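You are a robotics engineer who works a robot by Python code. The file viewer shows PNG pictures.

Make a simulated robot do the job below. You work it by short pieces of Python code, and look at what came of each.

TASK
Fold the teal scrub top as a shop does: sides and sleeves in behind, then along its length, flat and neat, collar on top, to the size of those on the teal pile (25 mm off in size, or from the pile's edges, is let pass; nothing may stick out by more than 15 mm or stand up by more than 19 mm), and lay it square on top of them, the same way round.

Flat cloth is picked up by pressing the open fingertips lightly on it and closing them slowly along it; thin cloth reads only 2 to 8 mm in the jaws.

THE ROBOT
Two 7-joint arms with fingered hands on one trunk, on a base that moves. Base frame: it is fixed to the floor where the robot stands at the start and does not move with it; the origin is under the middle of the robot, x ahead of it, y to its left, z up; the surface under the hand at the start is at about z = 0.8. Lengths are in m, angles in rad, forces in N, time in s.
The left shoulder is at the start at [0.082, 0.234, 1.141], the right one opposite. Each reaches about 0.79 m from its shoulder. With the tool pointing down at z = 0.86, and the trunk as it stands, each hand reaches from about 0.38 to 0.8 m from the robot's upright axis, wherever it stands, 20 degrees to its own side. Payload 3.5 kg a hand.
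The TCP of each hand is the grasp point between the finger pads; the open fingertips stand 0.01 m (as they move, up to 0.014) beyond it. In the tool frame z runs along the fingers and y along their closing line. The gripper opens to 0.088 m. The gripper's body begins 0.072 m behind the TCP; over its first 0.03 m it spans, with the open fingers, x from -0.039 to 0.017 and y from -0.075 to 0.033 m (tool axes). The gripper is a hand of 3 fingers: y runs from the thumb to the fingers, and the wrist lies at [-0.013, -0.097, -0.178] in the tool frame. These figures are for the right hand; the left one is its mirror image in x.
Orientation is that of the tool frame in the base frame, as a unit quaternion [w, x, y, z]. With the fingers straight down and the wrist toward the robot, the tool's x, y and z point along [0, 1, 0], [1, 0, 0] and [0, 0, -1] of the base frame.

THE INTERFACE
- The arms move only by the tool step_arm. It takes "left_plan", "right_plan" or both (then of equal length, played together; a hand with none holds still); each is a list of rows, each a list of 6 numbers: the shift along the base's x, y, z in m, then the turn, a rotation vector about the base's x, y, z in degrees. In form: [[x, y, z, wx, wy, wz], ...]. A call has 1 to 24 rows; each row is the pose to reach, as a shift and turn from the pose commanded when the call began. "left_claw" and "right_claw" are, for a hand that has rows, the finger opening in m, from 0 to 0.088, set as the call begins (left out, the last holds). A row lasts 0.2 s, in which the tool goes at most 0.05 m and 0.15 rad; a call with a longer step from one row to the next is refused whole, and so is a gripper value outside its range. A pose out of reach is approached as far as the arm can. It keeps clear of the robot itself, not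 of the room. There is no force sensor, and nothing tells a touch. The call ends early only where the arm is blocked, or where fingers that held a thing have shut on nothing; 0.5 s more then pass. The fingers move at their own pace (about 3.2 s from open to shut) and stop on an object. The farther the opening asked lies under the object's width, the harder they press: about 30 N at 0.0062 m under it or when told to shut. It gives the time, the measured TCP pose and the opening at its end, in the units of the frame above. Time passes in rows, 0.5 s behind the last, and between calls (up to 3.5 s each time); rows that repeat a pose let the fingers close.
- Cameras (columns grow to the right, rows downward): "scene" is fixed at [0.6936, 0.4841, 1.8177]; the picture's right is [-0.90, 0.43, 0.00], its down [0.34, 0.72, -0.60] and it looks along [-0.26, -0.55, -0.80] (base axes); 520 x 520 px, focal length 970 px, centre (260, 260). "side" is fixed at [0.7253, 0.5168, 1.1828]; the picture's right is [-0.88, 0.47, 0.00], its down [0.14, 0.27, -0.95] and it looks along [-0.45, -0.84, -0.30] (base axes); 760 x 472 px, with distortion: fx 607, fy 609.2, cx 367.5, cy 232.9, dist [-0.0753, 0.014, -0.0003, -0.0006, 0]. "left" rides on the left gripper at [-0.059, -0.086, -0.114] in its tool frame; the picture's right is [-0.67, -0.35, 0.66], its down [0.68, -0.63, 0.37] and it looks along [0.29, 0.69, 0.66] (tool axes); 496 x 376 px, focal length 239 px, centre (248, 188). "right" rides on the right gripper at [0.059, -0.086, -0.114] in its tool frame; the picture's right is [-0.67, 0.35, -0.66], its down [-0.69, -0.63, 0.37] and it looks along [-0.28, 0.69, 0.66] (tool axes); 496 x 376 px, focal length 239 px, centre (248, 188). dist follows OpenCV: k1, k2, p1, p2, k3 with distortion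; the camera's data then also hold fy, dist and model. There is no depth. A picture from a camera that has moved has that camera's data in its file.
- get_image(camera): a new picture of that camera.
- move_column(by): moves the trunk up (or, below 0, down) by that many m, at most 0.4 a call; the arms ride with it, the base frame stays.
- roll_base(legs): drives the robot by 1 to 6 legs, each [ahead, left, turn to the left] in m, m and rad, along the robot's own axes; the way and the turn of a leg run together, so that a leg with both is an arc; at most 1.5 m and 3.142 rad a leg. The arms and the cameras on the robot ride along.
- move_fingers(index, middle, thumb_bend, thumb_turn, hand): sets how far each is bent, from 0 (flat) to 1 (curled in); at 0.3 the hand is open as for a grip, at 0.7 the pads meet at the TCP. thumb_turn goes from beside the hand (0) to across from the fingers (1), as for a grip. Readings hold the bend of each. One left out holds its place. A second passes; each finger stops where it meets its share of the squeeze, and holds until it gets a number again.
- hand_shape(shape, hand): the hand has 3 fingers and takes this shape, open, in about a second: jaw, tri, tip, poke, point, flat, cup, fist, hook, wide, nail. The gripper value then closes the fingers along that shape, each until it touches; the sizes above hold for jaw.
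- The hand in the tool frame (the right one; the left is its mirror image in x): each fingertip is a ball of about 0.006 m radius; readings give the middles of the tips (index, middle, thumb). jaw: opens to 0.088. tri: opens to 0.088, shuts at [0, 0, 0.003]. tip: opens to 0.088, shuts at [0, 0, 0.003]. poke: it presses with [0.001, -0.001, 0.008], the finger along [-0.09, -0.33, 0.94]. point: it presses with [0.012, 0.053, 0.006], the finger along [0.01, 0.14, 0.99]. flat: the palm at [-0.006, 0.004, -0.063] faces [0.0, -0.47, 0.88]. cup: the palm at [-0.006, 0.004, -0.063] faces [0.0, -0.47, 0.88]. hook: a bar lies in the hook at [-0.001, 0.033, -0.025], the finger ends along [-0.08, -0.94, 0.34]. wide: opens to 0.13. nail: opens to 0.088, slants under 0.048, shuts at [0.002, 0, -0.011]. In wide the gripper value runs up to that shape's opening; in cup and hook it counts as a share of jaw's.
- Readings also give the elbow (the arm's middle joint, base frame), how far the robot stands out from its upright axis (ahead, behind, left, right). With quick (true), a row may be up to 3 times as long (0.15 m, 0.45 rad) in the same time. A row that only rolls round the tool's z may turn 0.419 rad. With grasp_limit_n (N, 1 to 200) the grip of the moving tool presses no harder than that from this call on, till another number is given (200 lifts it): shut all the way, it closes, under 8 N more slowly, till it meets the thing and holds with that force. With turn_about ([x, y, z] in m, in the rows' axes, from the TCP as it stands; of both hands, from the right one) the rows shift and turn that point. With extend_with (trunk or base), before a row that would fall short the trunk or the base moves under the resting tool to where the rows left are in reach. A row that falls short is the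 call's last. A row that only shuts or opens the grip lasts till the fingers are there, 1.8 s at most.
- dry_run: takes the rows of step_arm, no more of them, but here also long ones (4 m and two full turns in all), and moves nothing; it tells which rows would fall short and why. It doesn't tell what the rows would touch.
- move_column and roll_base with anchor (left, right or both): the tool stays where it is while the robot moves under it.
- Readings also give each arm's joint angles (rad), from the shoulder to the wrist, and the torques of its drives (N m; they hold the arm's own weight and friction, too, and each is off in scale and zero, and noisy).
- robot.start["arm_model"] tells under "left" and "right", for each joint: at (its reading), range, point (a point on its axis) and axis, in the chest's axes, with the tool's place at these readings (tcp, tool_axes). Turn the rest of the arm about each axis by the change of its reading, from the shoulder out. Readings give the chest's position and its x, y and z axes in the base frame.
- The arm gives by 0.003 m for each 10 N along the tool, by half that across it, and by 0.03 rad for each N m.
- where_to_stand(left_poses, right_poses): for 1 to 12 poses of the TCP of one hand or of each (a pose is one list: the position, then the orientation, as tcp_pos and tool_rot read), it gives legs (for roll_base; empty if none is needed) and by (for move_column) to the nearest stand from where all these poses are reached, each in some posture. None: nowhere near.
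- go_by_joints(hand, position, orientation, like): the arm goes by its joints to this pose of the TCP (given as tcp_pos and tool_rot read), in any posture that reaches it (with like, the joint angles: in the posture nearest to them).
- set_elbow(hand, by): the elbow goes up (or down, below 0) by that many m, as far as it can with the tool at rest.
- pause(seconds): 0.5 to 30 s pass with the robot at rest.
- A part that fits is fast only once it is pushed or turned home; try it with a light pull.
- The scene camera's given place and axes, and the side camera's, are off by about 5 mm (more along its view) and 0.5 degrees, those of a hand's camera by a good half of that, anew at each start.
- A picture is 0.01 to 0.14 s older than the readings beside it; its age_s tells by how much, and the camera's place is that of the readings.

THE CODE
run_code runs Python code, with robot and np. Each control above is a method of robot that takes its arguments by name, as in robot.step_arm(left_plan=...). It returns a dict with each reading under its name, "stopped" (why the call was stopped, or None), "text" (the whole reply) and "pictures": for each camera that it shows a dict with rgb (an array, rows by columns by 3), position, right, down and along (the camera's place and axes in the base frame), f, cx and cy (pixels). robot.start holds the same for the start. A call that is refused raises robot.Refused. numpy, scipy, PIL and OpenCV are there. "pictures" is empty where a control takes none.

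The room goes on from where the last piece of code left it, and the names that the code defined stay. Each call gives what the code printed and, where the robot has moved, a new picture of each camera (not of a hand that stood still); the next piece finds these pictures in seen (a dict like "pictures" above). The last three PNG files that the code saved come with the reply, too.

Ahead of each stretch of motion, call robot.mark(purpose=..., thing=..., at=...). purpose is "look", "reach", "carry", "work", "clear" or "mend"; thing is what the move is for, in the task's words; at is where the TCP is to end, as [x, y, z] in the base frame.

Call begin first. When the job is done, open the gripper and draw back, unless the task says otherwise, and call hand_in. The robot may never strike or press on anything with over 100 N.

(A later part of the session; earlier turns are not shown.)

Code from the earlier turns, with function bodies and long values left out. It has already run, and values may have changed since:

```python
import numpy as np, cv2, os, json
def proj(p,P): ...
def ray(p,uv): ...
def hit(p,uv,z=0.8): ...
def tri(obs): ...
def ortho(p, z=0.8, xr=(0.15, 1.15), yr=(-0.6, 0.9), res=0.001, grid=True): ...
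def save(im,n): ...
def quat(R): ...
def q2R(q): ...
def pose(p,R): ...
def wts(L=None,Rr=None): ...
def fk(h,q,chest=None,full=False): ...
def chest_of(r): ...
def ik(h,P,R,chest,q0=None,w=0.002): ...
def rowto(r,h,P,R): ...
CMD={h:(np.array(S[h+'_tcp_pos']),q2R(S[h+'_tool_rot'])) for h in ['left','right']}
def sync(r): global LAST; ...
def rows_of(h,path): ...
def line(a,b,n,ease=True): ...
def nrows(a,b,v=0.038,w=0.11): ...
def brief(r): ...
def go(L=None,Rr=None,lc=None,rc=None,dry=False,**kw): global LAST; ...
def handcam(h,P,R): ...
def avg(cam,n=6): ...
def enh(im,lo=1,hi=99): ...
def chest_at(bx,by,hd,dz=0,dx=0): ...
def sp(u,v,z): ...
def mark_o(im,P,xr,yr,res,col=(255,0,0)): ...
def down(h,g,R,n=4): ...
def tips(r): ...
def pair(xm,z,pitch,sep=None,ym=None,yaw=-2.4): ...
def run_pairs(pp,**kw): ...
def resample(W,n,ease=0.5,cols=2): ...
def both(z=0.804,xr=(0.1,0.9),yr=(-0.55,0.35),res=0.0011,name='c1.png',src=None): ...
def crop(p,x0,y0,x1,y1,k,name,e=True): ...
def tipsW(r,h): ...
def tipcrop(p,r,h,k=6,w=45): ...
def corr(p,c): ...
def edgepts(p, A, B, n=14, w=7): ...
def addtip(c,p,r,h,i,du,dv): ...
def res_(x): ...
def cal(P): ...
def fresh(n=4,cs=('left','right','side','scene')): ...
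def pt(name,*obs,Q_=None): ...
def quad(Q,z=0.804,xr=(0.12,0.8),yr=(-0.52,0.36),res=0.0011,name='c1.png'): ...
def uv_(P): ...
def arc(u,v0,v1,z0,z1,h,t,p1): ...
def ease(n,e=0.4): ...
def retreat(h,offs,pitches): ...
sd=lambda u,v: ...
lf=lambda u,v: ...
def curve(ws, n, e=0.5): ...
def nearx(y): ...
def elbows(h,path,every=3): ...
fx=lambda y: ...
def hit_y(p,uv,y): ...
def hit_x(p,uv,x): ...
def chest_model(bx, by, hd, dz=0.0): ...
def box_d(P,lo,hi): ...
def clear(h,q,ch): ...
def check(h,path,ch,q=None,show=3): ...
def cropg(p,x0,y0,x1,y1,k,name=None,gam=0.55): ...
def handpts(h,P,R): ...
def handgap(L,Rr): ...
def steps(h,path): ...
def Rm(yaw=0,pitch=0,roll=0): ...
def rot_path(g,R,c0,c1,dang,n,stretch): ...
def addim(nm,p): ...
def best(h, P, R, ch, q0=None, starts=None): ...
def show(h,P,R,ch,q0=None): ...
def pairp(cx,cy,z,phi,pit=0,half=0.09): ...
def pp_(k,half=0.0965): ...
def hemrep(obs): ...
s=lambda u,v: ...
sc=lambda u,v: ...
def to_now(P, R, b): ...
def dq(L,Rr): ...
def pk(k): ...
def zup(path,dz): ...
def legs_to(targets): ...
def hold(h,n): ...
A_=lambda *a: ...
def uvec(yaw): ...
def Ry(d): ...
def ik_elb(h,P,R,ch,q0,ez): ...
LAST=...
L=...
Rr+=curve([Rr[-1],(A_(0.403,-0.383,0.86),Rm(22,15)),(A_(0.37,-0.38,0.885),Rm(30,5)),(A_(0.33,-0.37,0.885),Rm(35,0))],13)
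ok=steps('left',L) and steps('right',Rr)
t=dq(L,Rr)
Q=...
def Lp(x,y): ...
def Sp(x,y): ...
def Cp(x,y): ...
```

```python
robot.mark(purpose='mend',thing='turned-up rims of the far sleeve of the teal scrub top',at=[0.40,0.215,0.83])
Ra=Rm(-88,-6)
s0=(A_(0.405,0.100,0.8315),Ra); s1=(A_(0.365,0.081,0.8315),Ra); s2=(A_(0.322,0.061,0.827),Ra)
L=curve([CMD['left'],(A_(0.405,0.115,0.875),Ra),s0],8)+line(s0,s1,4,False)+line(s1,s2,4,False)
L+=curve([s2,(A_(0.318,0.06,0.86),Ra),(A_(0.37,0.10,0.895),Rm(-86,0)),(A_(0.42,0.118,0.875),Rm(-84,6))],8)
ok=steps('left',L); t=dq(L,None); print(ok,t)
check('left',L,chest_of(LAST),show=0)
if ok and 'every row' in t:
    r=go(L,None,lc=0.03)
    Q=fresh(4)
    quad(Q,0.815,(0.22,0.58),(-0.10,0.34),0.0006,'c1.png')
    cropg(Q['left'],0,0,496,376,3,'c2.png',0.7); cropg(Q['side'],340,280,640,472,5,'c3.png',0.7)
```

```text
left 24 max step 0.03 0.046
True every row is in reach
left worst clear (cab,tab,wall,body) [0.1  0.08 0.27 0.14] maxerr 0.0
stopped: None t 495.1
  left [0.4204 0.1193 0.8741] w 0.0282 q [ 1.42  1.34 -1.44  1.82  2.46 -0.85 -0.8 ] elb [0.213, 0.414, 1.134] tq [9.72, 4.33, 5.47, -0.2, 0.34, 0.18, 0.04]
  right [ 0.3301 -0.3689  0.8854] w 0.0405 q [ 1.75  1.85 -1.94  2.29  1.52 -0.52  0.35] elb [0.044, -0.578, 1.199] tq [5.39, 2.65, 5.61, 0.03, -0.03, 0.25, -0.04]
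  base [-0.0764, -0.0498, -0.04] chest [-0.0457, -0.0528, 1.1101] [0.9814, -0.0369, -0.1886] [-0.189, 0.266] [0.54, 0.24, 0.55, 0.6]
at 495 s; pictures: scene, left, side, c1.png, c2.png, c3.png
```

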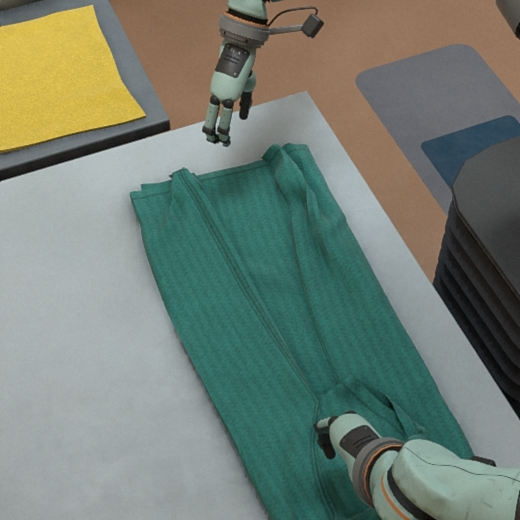

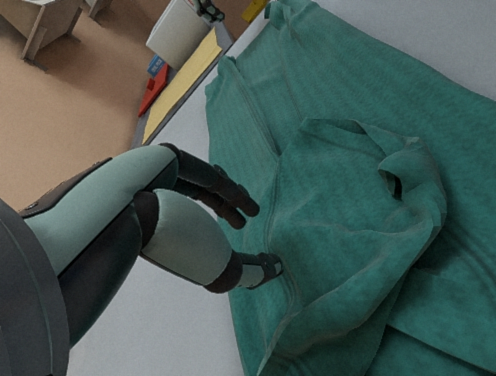

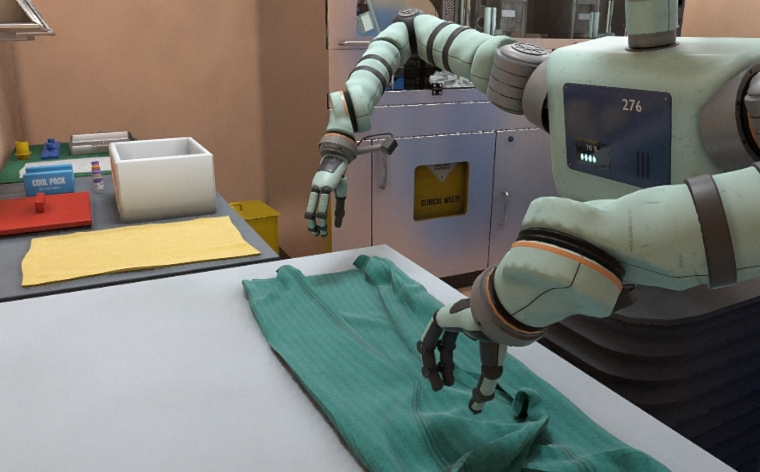

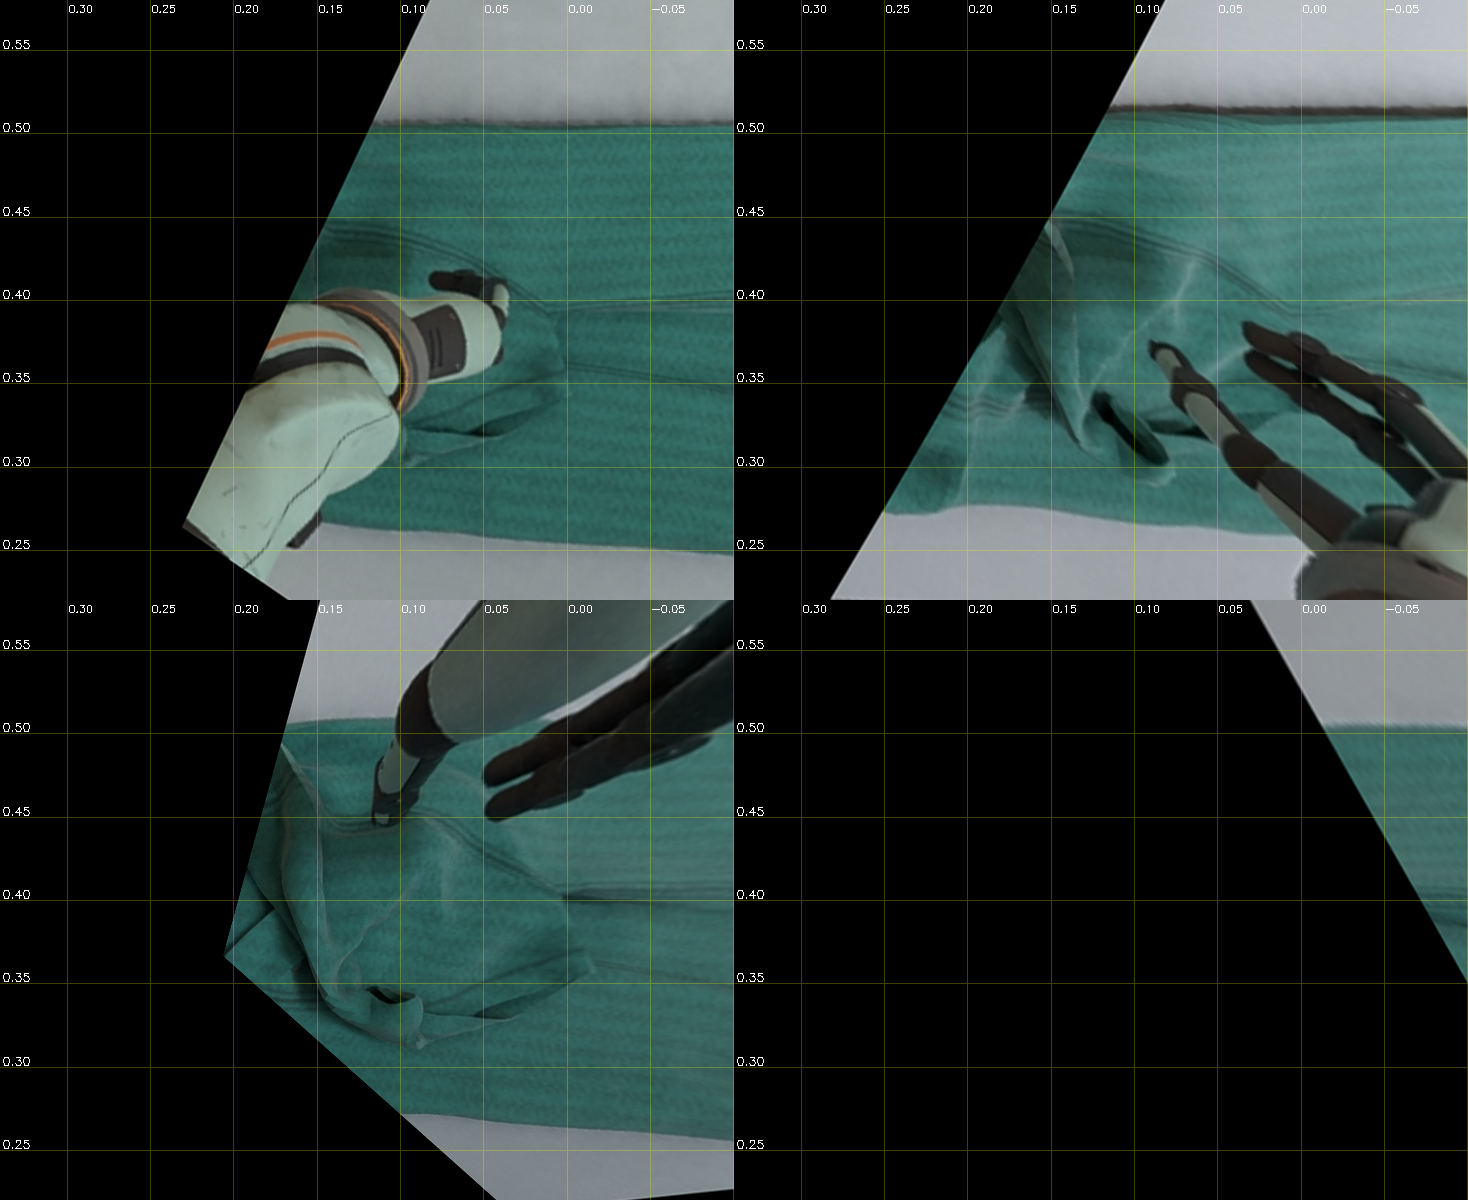

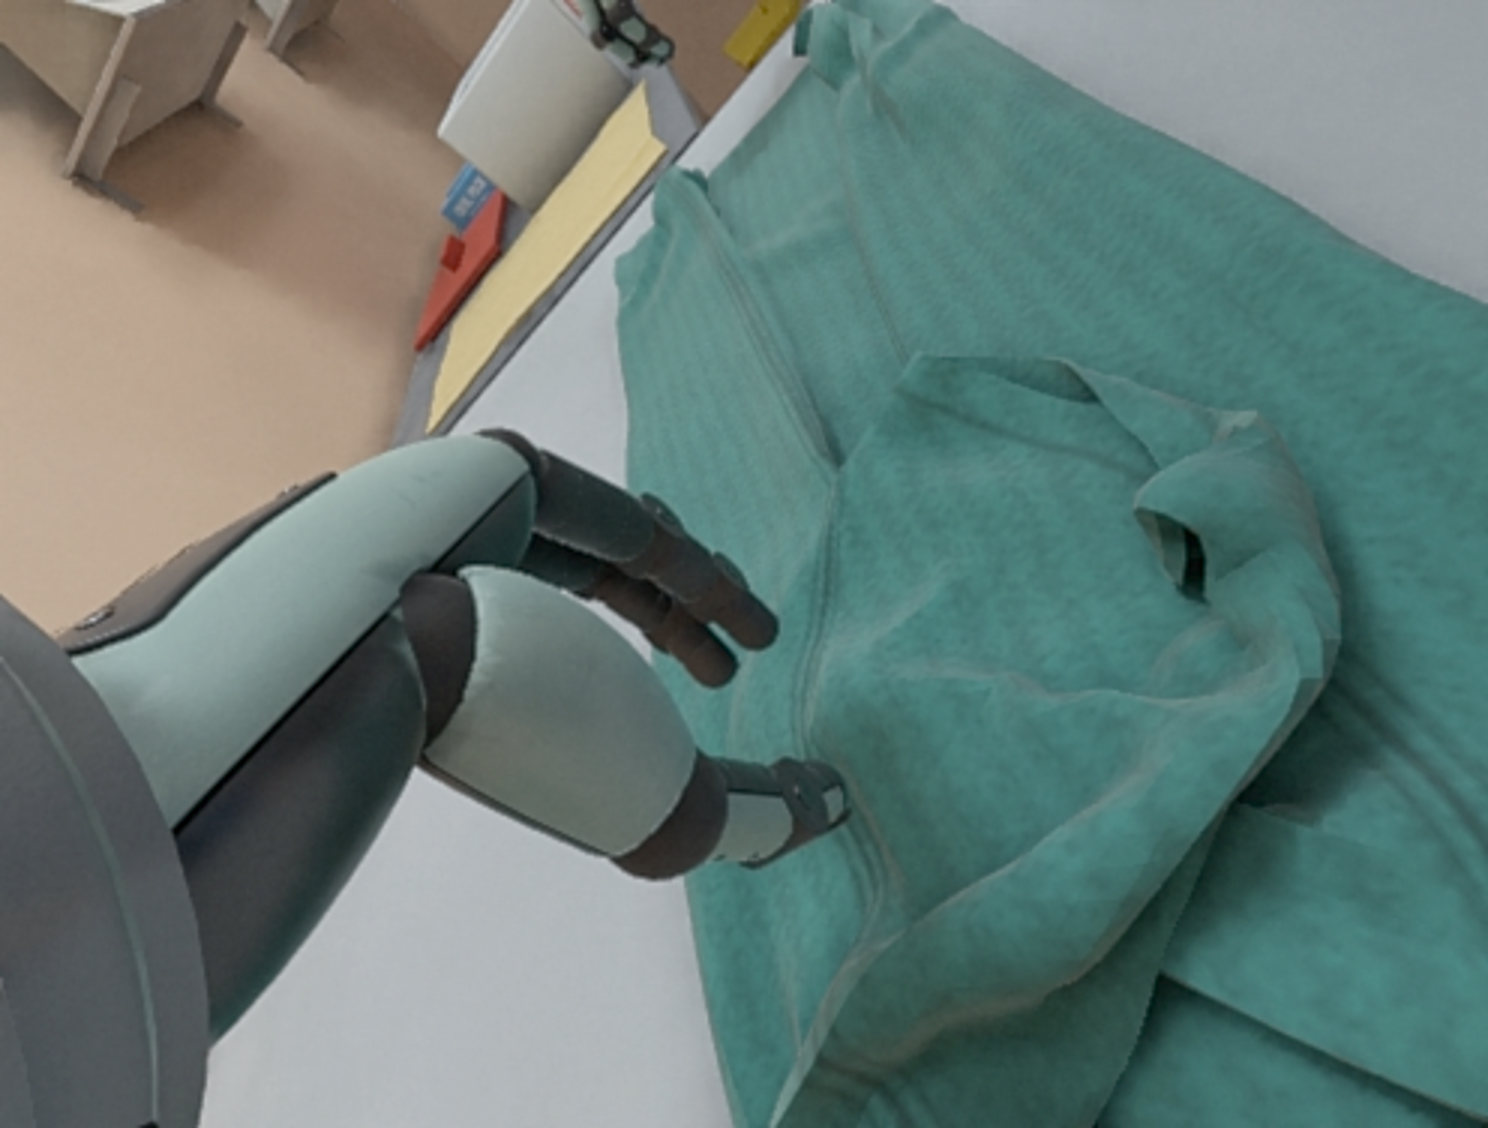

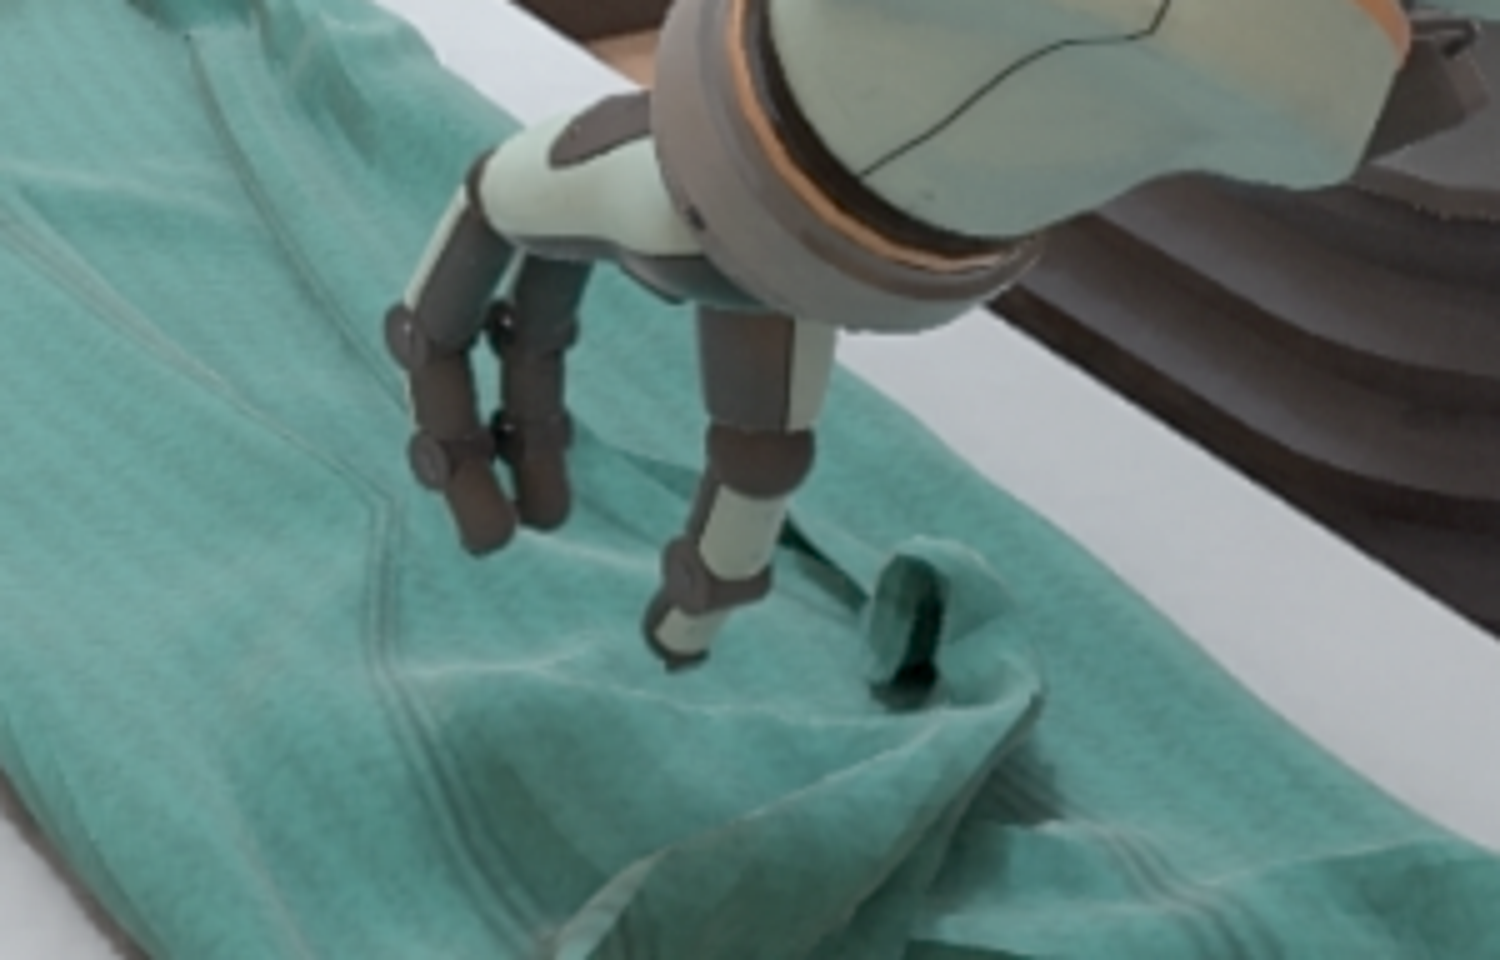

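```python
import inspect
Q=fresh(4) if False else None
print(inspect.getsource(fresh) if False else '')
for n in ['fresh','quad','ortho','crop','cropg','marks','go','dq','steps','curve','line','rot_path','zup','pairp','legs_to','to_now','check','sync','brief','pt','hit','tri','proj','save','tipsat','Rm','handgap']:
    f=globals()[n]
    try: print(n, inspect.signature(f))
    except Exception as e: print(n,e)
print(CMD)
```

```text
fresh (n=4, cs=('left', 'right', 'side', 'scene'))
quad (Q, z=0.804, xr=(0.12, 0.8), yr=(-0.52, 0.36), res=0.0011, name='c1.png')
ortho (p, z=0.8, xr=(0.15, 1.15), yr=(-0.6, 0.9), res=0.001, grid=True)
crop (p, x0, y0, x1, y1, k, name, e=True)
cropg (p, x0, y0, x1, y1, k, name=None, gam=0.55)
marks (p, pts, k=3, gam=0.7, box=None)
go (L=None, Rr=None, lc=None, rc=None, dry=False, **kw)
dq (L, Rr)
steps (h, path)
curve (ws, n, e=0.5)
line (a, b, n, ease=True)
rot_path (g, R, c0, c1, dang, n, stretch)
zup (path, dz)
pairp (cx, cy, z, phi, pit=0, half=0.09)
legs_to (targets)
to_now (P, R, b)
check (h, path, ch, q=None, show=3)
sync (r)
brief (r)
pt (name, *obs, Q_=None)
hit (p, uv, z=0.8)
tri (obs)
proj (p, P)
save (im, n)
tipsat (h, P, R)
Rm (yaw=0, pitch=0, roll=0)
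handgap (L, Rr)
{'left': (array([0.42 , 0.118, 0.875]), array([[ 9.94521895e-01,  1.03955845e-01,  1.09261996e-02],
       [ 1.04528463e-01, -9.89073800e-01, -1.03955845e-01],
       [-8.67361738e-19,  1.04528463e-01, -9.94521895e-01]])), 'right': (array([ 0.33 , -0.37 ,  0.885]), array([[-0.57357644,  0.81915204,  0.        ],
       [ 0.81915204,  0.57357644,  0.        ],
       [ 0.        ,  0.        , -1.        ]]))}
at 495 s; pictures: none, as the robot has not moved
```

```python
Q=fresh(4)
quad(Q,0.81,(0.12,0.7),(-0.5,0.38),0.0011,'c1.png')
save(Q['side']['rgb'],'c2.png')
save(Q['scene']['rgb'],'c3.png')
```

```text
at 495 s; pictures: c1.png, c2.png, c3.png
```

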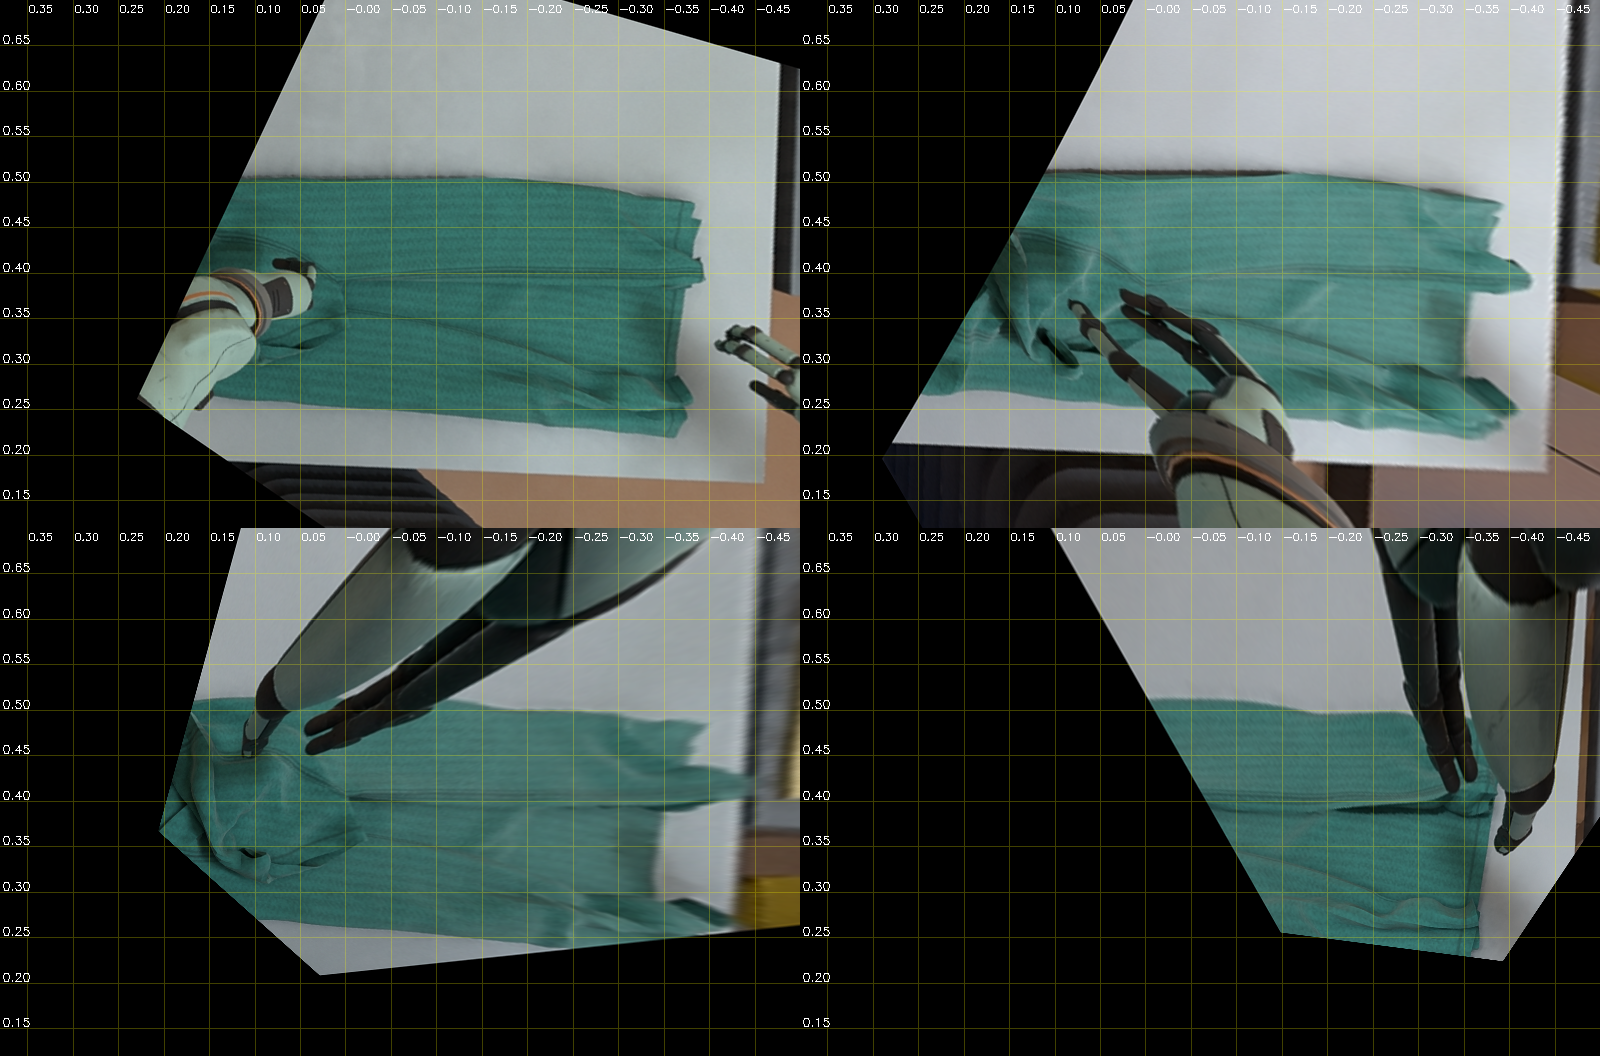

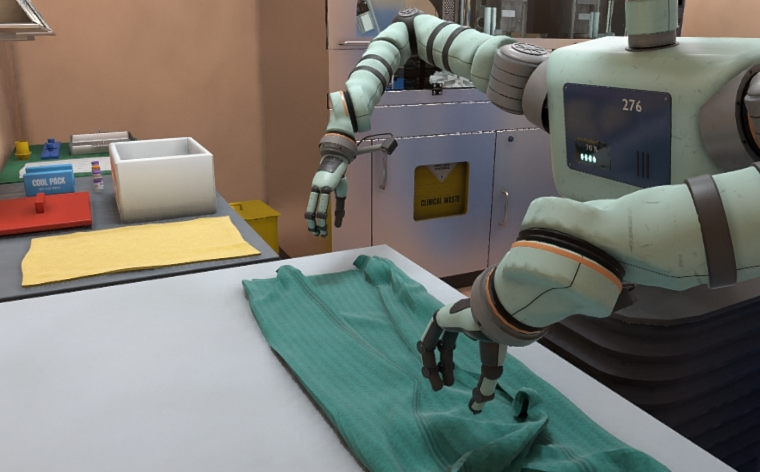

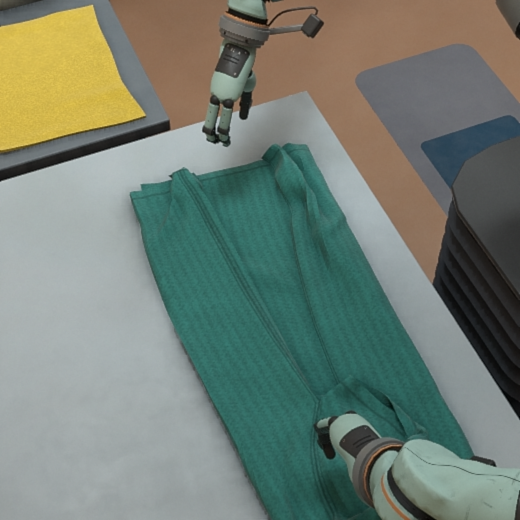

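```python
cropg(Q['left'],0,0,496,376,3,'c1.png',0.6)
cropg(Q['side'],380,300,660,472,5,'c2.png',0.6)
print(Q['left']['position'],Q['left']['along'])
print(LAST.keys())
```

```text
[0.3545833  0.20440541 0.97649932] [ 0.36150718 -0.71893859 -0.59376061]
dict_keys(['stopped', 'text', 'clock', 'left_tcp_pos', 'left_tool_rot', 'left_width', 'left_shape', 'left_bend', 'left_fingertips', 'left_joint angles', 'left_joint torques', 'left_elbow', 'right_tcp_pos', 'right_tool_rot', 'right_width', 'right_shape', 'right_bend', 'right_fingertips', 'right_joint angles', 'right_joint torques', 'right_elbow', "left joints allow a turn about the tool's z of", 'trunk travel left (down, up)', 'robot x, y, heading', 'stands out', 'chest position', 'chest axes', 'pictures'])
at 495 s; pictures: c1.png, c2.png
```

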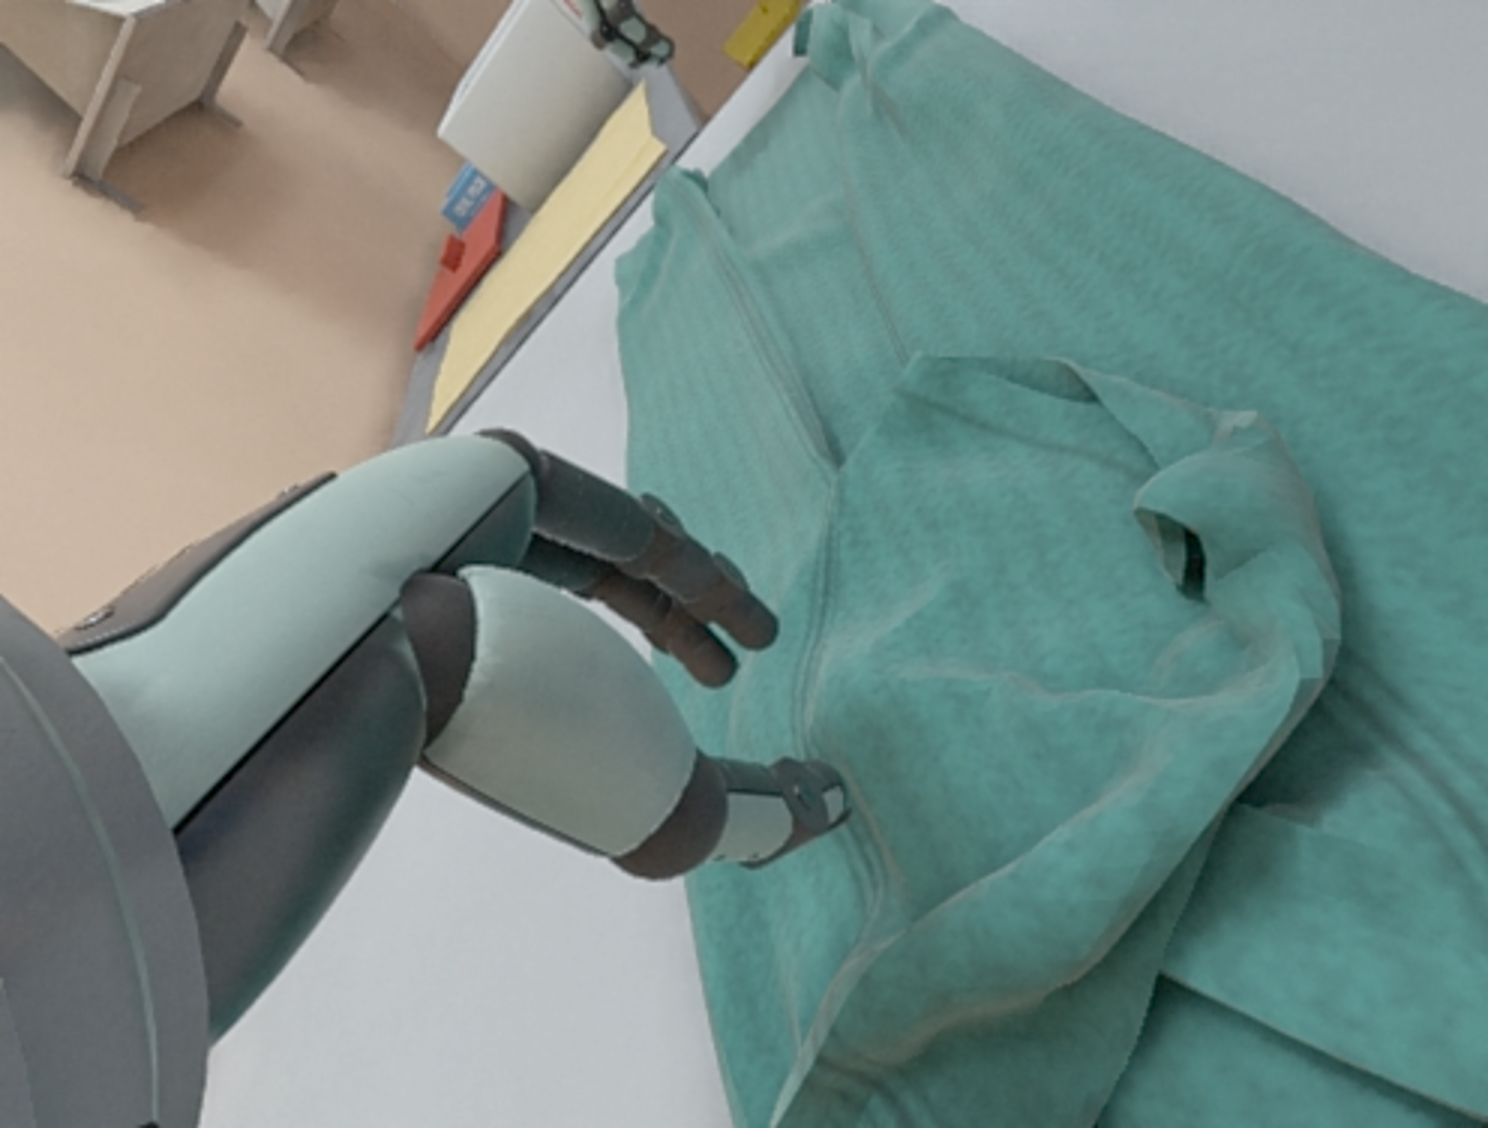

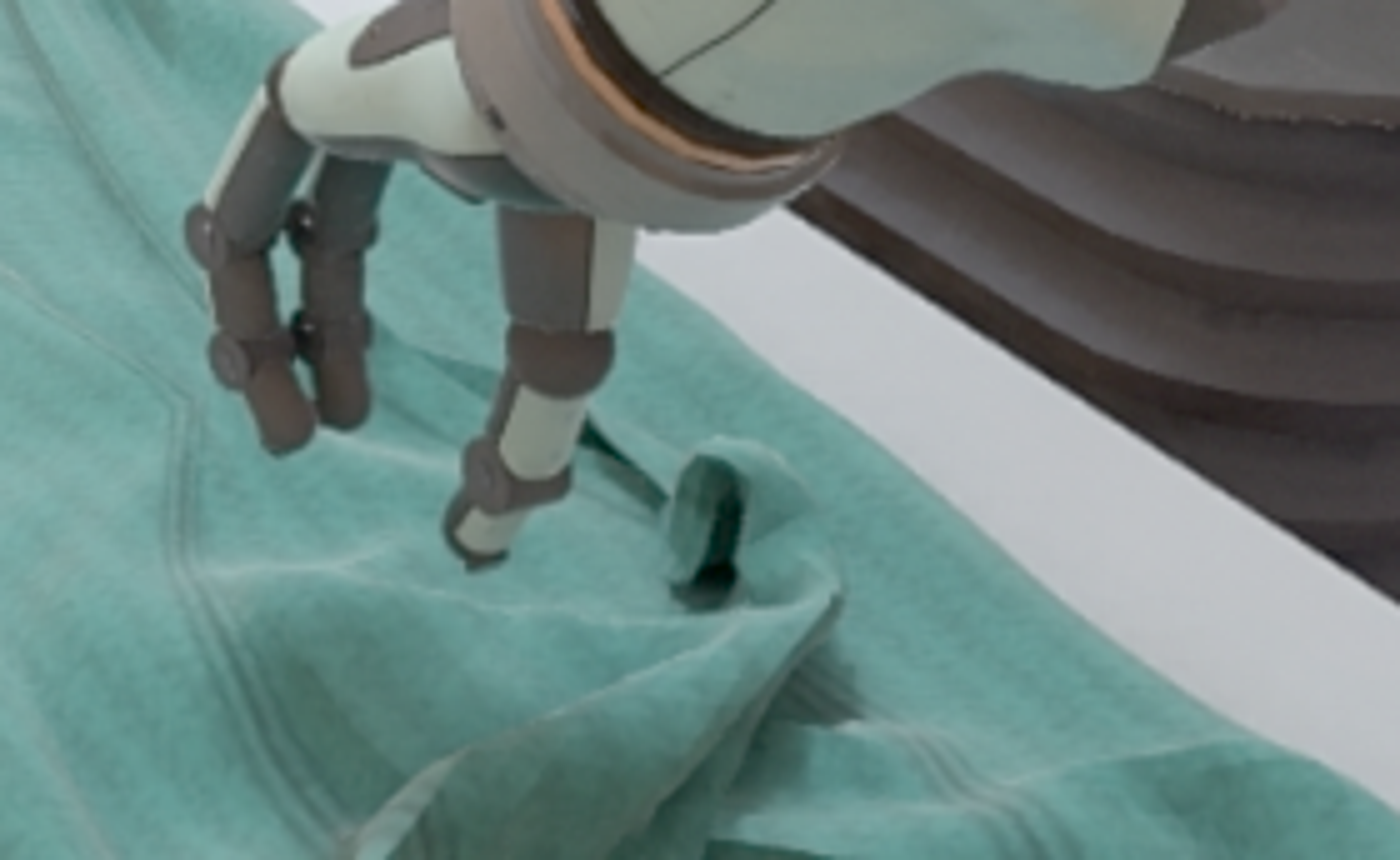

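```python
def L3(u,v): return ('left',(u/3,v/3))
def S5(u,v): return ('side',(380+u/5,300+v/5))
for nm,a,b in [('tip lip',(1140,500),(700,455)),('dark hole bottom',(1195,595),(712,590)),('rim corner',(1305,675),(835,595)),('rim at seam',(915,925),(440,765)),('ridge at seam',(830,680),(200,575)),('ridge mid',(1050,695),(480,605)),('armpit',(835,480),(185,400)),('near sleeve pt',(1240,808),(770,725)),('near sleeve pt2',(1160,972),(705,842)),('cuff fold',(1100,400),(665,505))]:
    try: pt(nm,L3(*a),S5(*b))
    except Exception as e: print(nm,e)
```

```text
tip lip [0.3431 0.1176 0.8497] [0.0025 0.0025]
dark hole bottom [0.3459 0.1264 0.8243] [0.0032 0.0032]
rim corner [0.3428 0.1557 0.8393] [0.0032 0.0032]
rim at seam [0.4311 0.1537 0.8298] [0.0001 0.0001]
ridge at seam [0.4337 0.0805 0.8238] [0.003 0.003]
ridge mid [0.3864 0.1157 0.8203] [0.0063 0.0063]
armpit [0.4022 0.0217 0.8264] [0.0002 0.0002]
near sleeve pt [0.3642 0.1633 0.8223] [0.0033 0.0033]
near sleeve pt2 [0.3927 0.1787 0.8174] [0.0029 0.0029]
cuff fold [0.331  0.0866 0.8279] [0.0135 0.0135]
at 495 s; pictures: none, as the robot has not moved
```

```python
Rs=Rm(-84,7)
p1=A_(0.402,0.108,0.8335); p2=A_(0.388,0.205,0.832); p3=A_(0.383,0.215,0.865)
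path=[(A_(0.41,0.110,0.852),Rs),(p1+A_(0,0,0.002),Rs),(p1+A_(-0.001,0.008,0),Rs)]
for k in np.linspace(0.2,1,7): path.append((p1+(p2-p1)*k,Rs))
path+= [(p2+A_(-0.002,0.008,0.012),Rs),(p3,Rs)]
print(dq(path,None)); print(steps('left',path))
check('left',path,chest_of(LAST),show=3)
```

```text
every row is in reach
left 12 max step 0.026 0.017
True
   left [0.41 0.11 0.85] err 0.0 0.0 elb [0.22 0.41 1.12] clr [0.1  0.09 0.31 0.15] q [ 1.4  1.3 -1.4  1.8  2.4 -0.8 -0.8]
   left [0.4  0.13 0.83] err 0.0 0.0 elb [0.2  0.42 1.11] clr [0.1  0.07 0.3  0.15] q [ 1.3  1.3 -1.4  1.8  2.4 -0.7 -0.9]
   left [0.39 0.17 0.83] err 0.0 0.0 elb [0.18 0.44 1.12] clr [0.09 0.07 0.28 0.16] q [ 1.2  1.4 -1.4  1.8  2.5 -0.8 -1. ]
   left [0.39 0.2  0.83] err 0.0 0.0 elb [0.16 0.45 1.12] clr [0.08 0.07 0.27 0.16] q [ 1.2  1.5 -1.4  1.8  2.6 -0.9 -1.2]
   left [0.38 0.22 0.86] err 0.0 0.0 elb [0.15 0.45 1.14] clr [0.09 0.11 0.27 0.17] q [ 1.2  1.6 -1.3  1.8  2.7 -0.9 -1.1]
left worst clear (cab,tab,wall,body) [0.08 0.07 0.27 0.15] maxerr 0.0
at 495 s; pictures: scene, side
```

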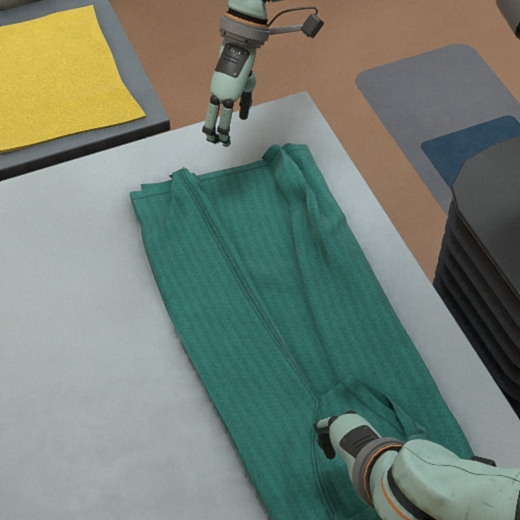

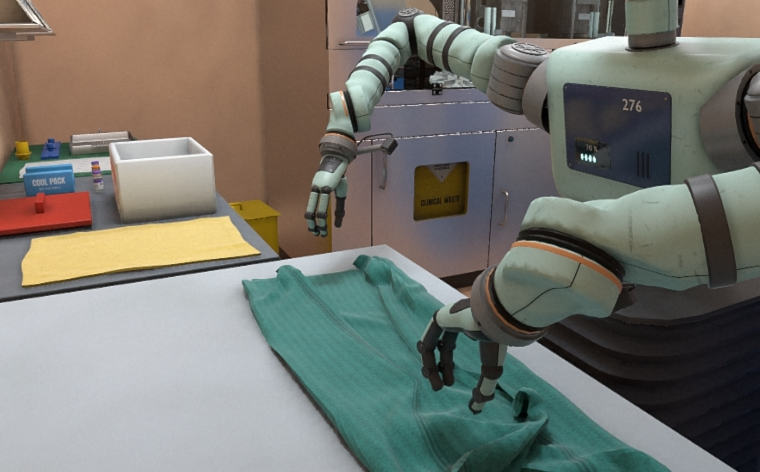

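```python
robot.mark(purpose='work',thing='far sleeve of the scrub top (smooth its top edge)',at=[0.383,0.215,0.865])
r=go(path[:7],None)
Q=fresh(3)
cropg(Q['left'],0,0,496,376,3,'c1.png',0.6)
cropg(Q['side'],380,300,660,472,5,'c2.png',0.6)
```

```text
stopped: None t 497.1
  left [0.3936 0.1682 0.8315] w 0.0284 q [ 1.24  1.44 -1.4   1.84  2.53 -0.81 -1.04] elb [0.179, 0.438, 1.119] tq [9.31, 4.7, 5.1, 0.0, 0.31, 0.1, 0.04]
  right [ 0.33   -0.3689  0.8854] w 0.0405 q [ 1.75  1.85 -1.93  2.29  1.53 -0.52  0.35] elb [0.044, -0.578, 1.199] tq [5.4, 1.93, 5.56, -0.23, 0.0, 0.21, -0.04]
  base [-0.0764, -0.0498, -0.04] chest [-0.046, -0.0528, 1.1097] [0.9813, -0.037, -0.1887] [-0.189, 0.266] [0.51, 0.24, 0.57, 0.6]
at 500 s; pictures: scene, left, side, c1.png, c2.png
```

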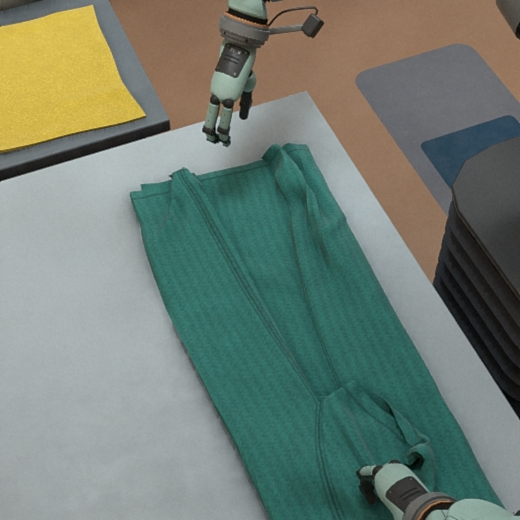

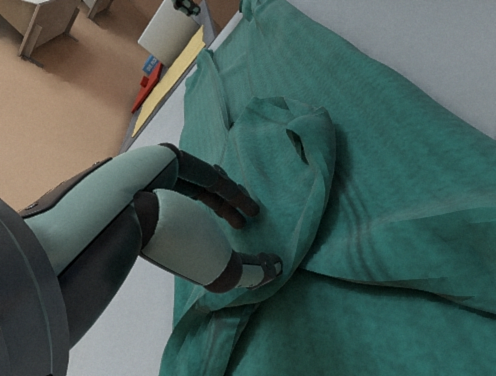

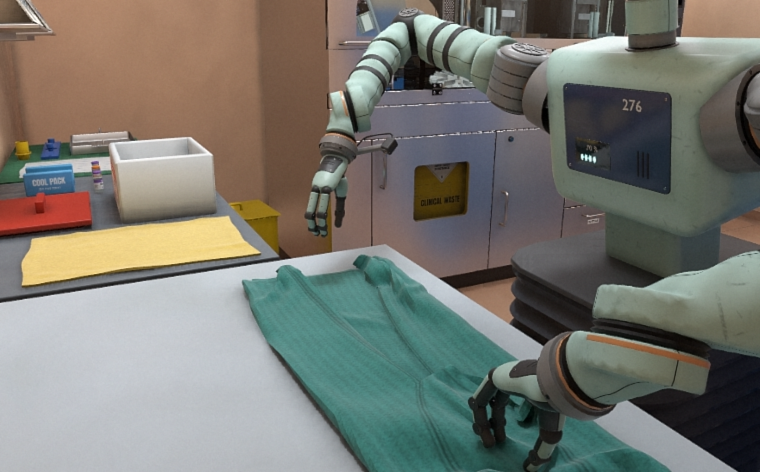

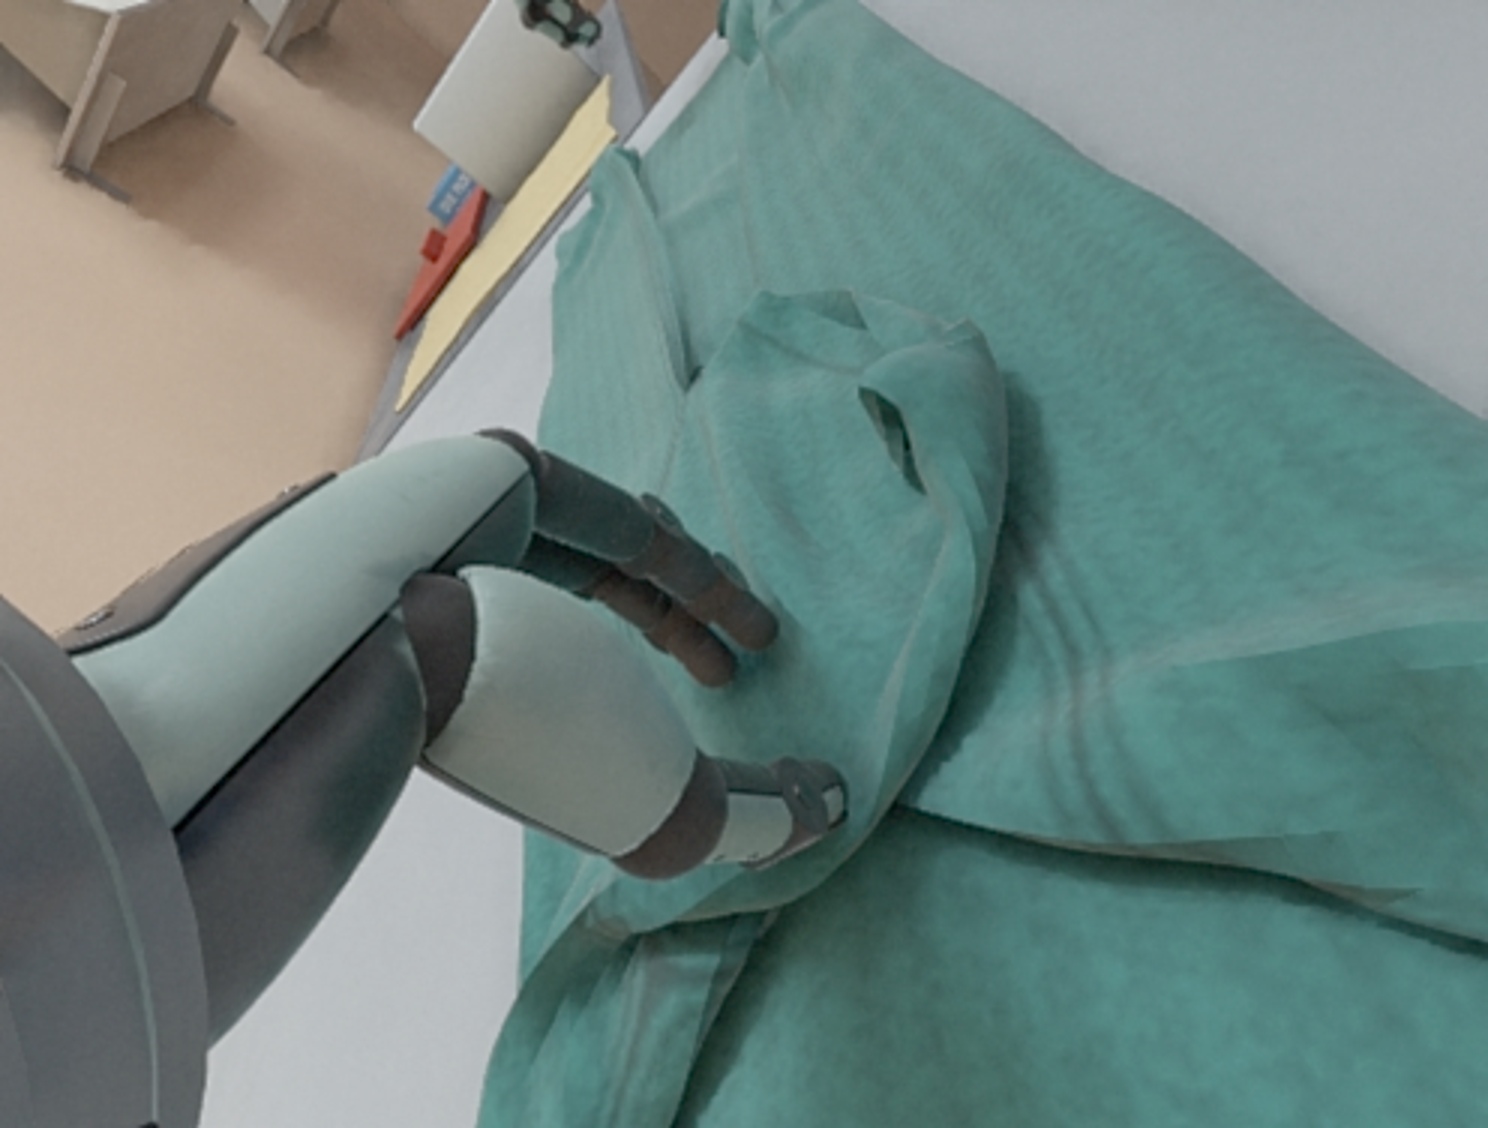

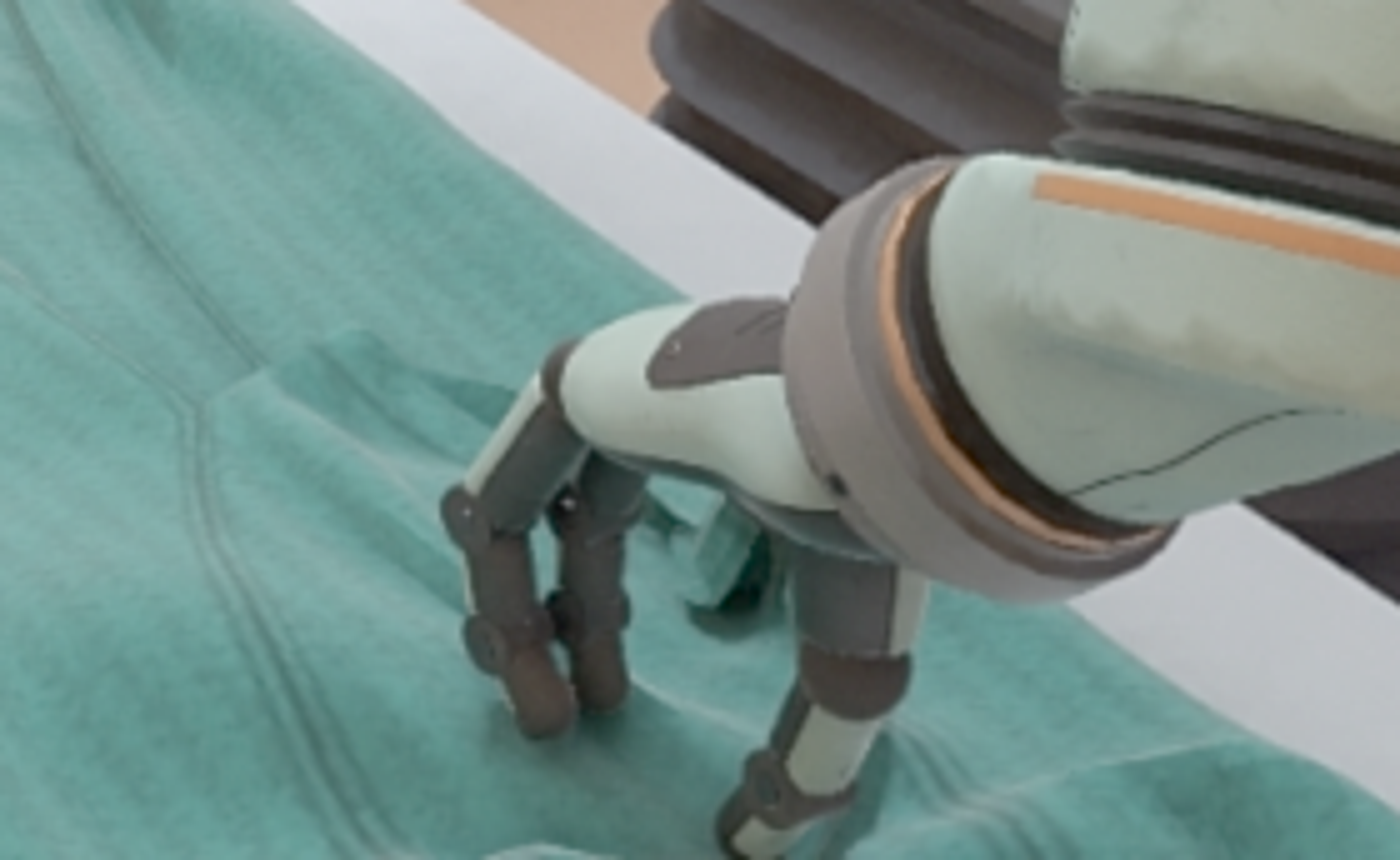

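```python
r=go(path[7:],None)
Q=fresh(3)
cropg(Q['left'],0,0,496,376,3,'c1.png',0.6)
cropg(Q['side'],380,300,660,472,5,'c2.png',0.6)
cropg(Q['scene'],260,340,520,520,5,'c3.png',0.6)
```

```text
stopped: None t 501.2
  left [0.3831 0.2165 0.8641] w 0.0284 q [ 1.24  1.59 -1.37  1.85  2.69 -0.95 -1.12] elb [0.146, 0.455, 1.144] tq [7.85, 5.19, 5.55, -0.7, 0.46, 0.06, -0.02]
  right [ 0.3304 -0.3688  0.8854] w 0.0405 q [ 1.75  1.85 -1.93  2.29  1.53 -0.52  0.34] elb [0.044, -0.578, 1.198] tq [5.54, 2.66, 5.57, 0.03, -0.04, 0.23, -0.04]
  base [-0.0764, -0.0498, -0.04] chest [-0.0455, -0.0525, 1.1091] [0.9811, -0.037, -0.1897] [-0.189, 0.266] [0.49, 0.24, 0.59, 0.6]
at 501 s; pictures: scene, left, side, c1.png, c2.png, c3.png
```

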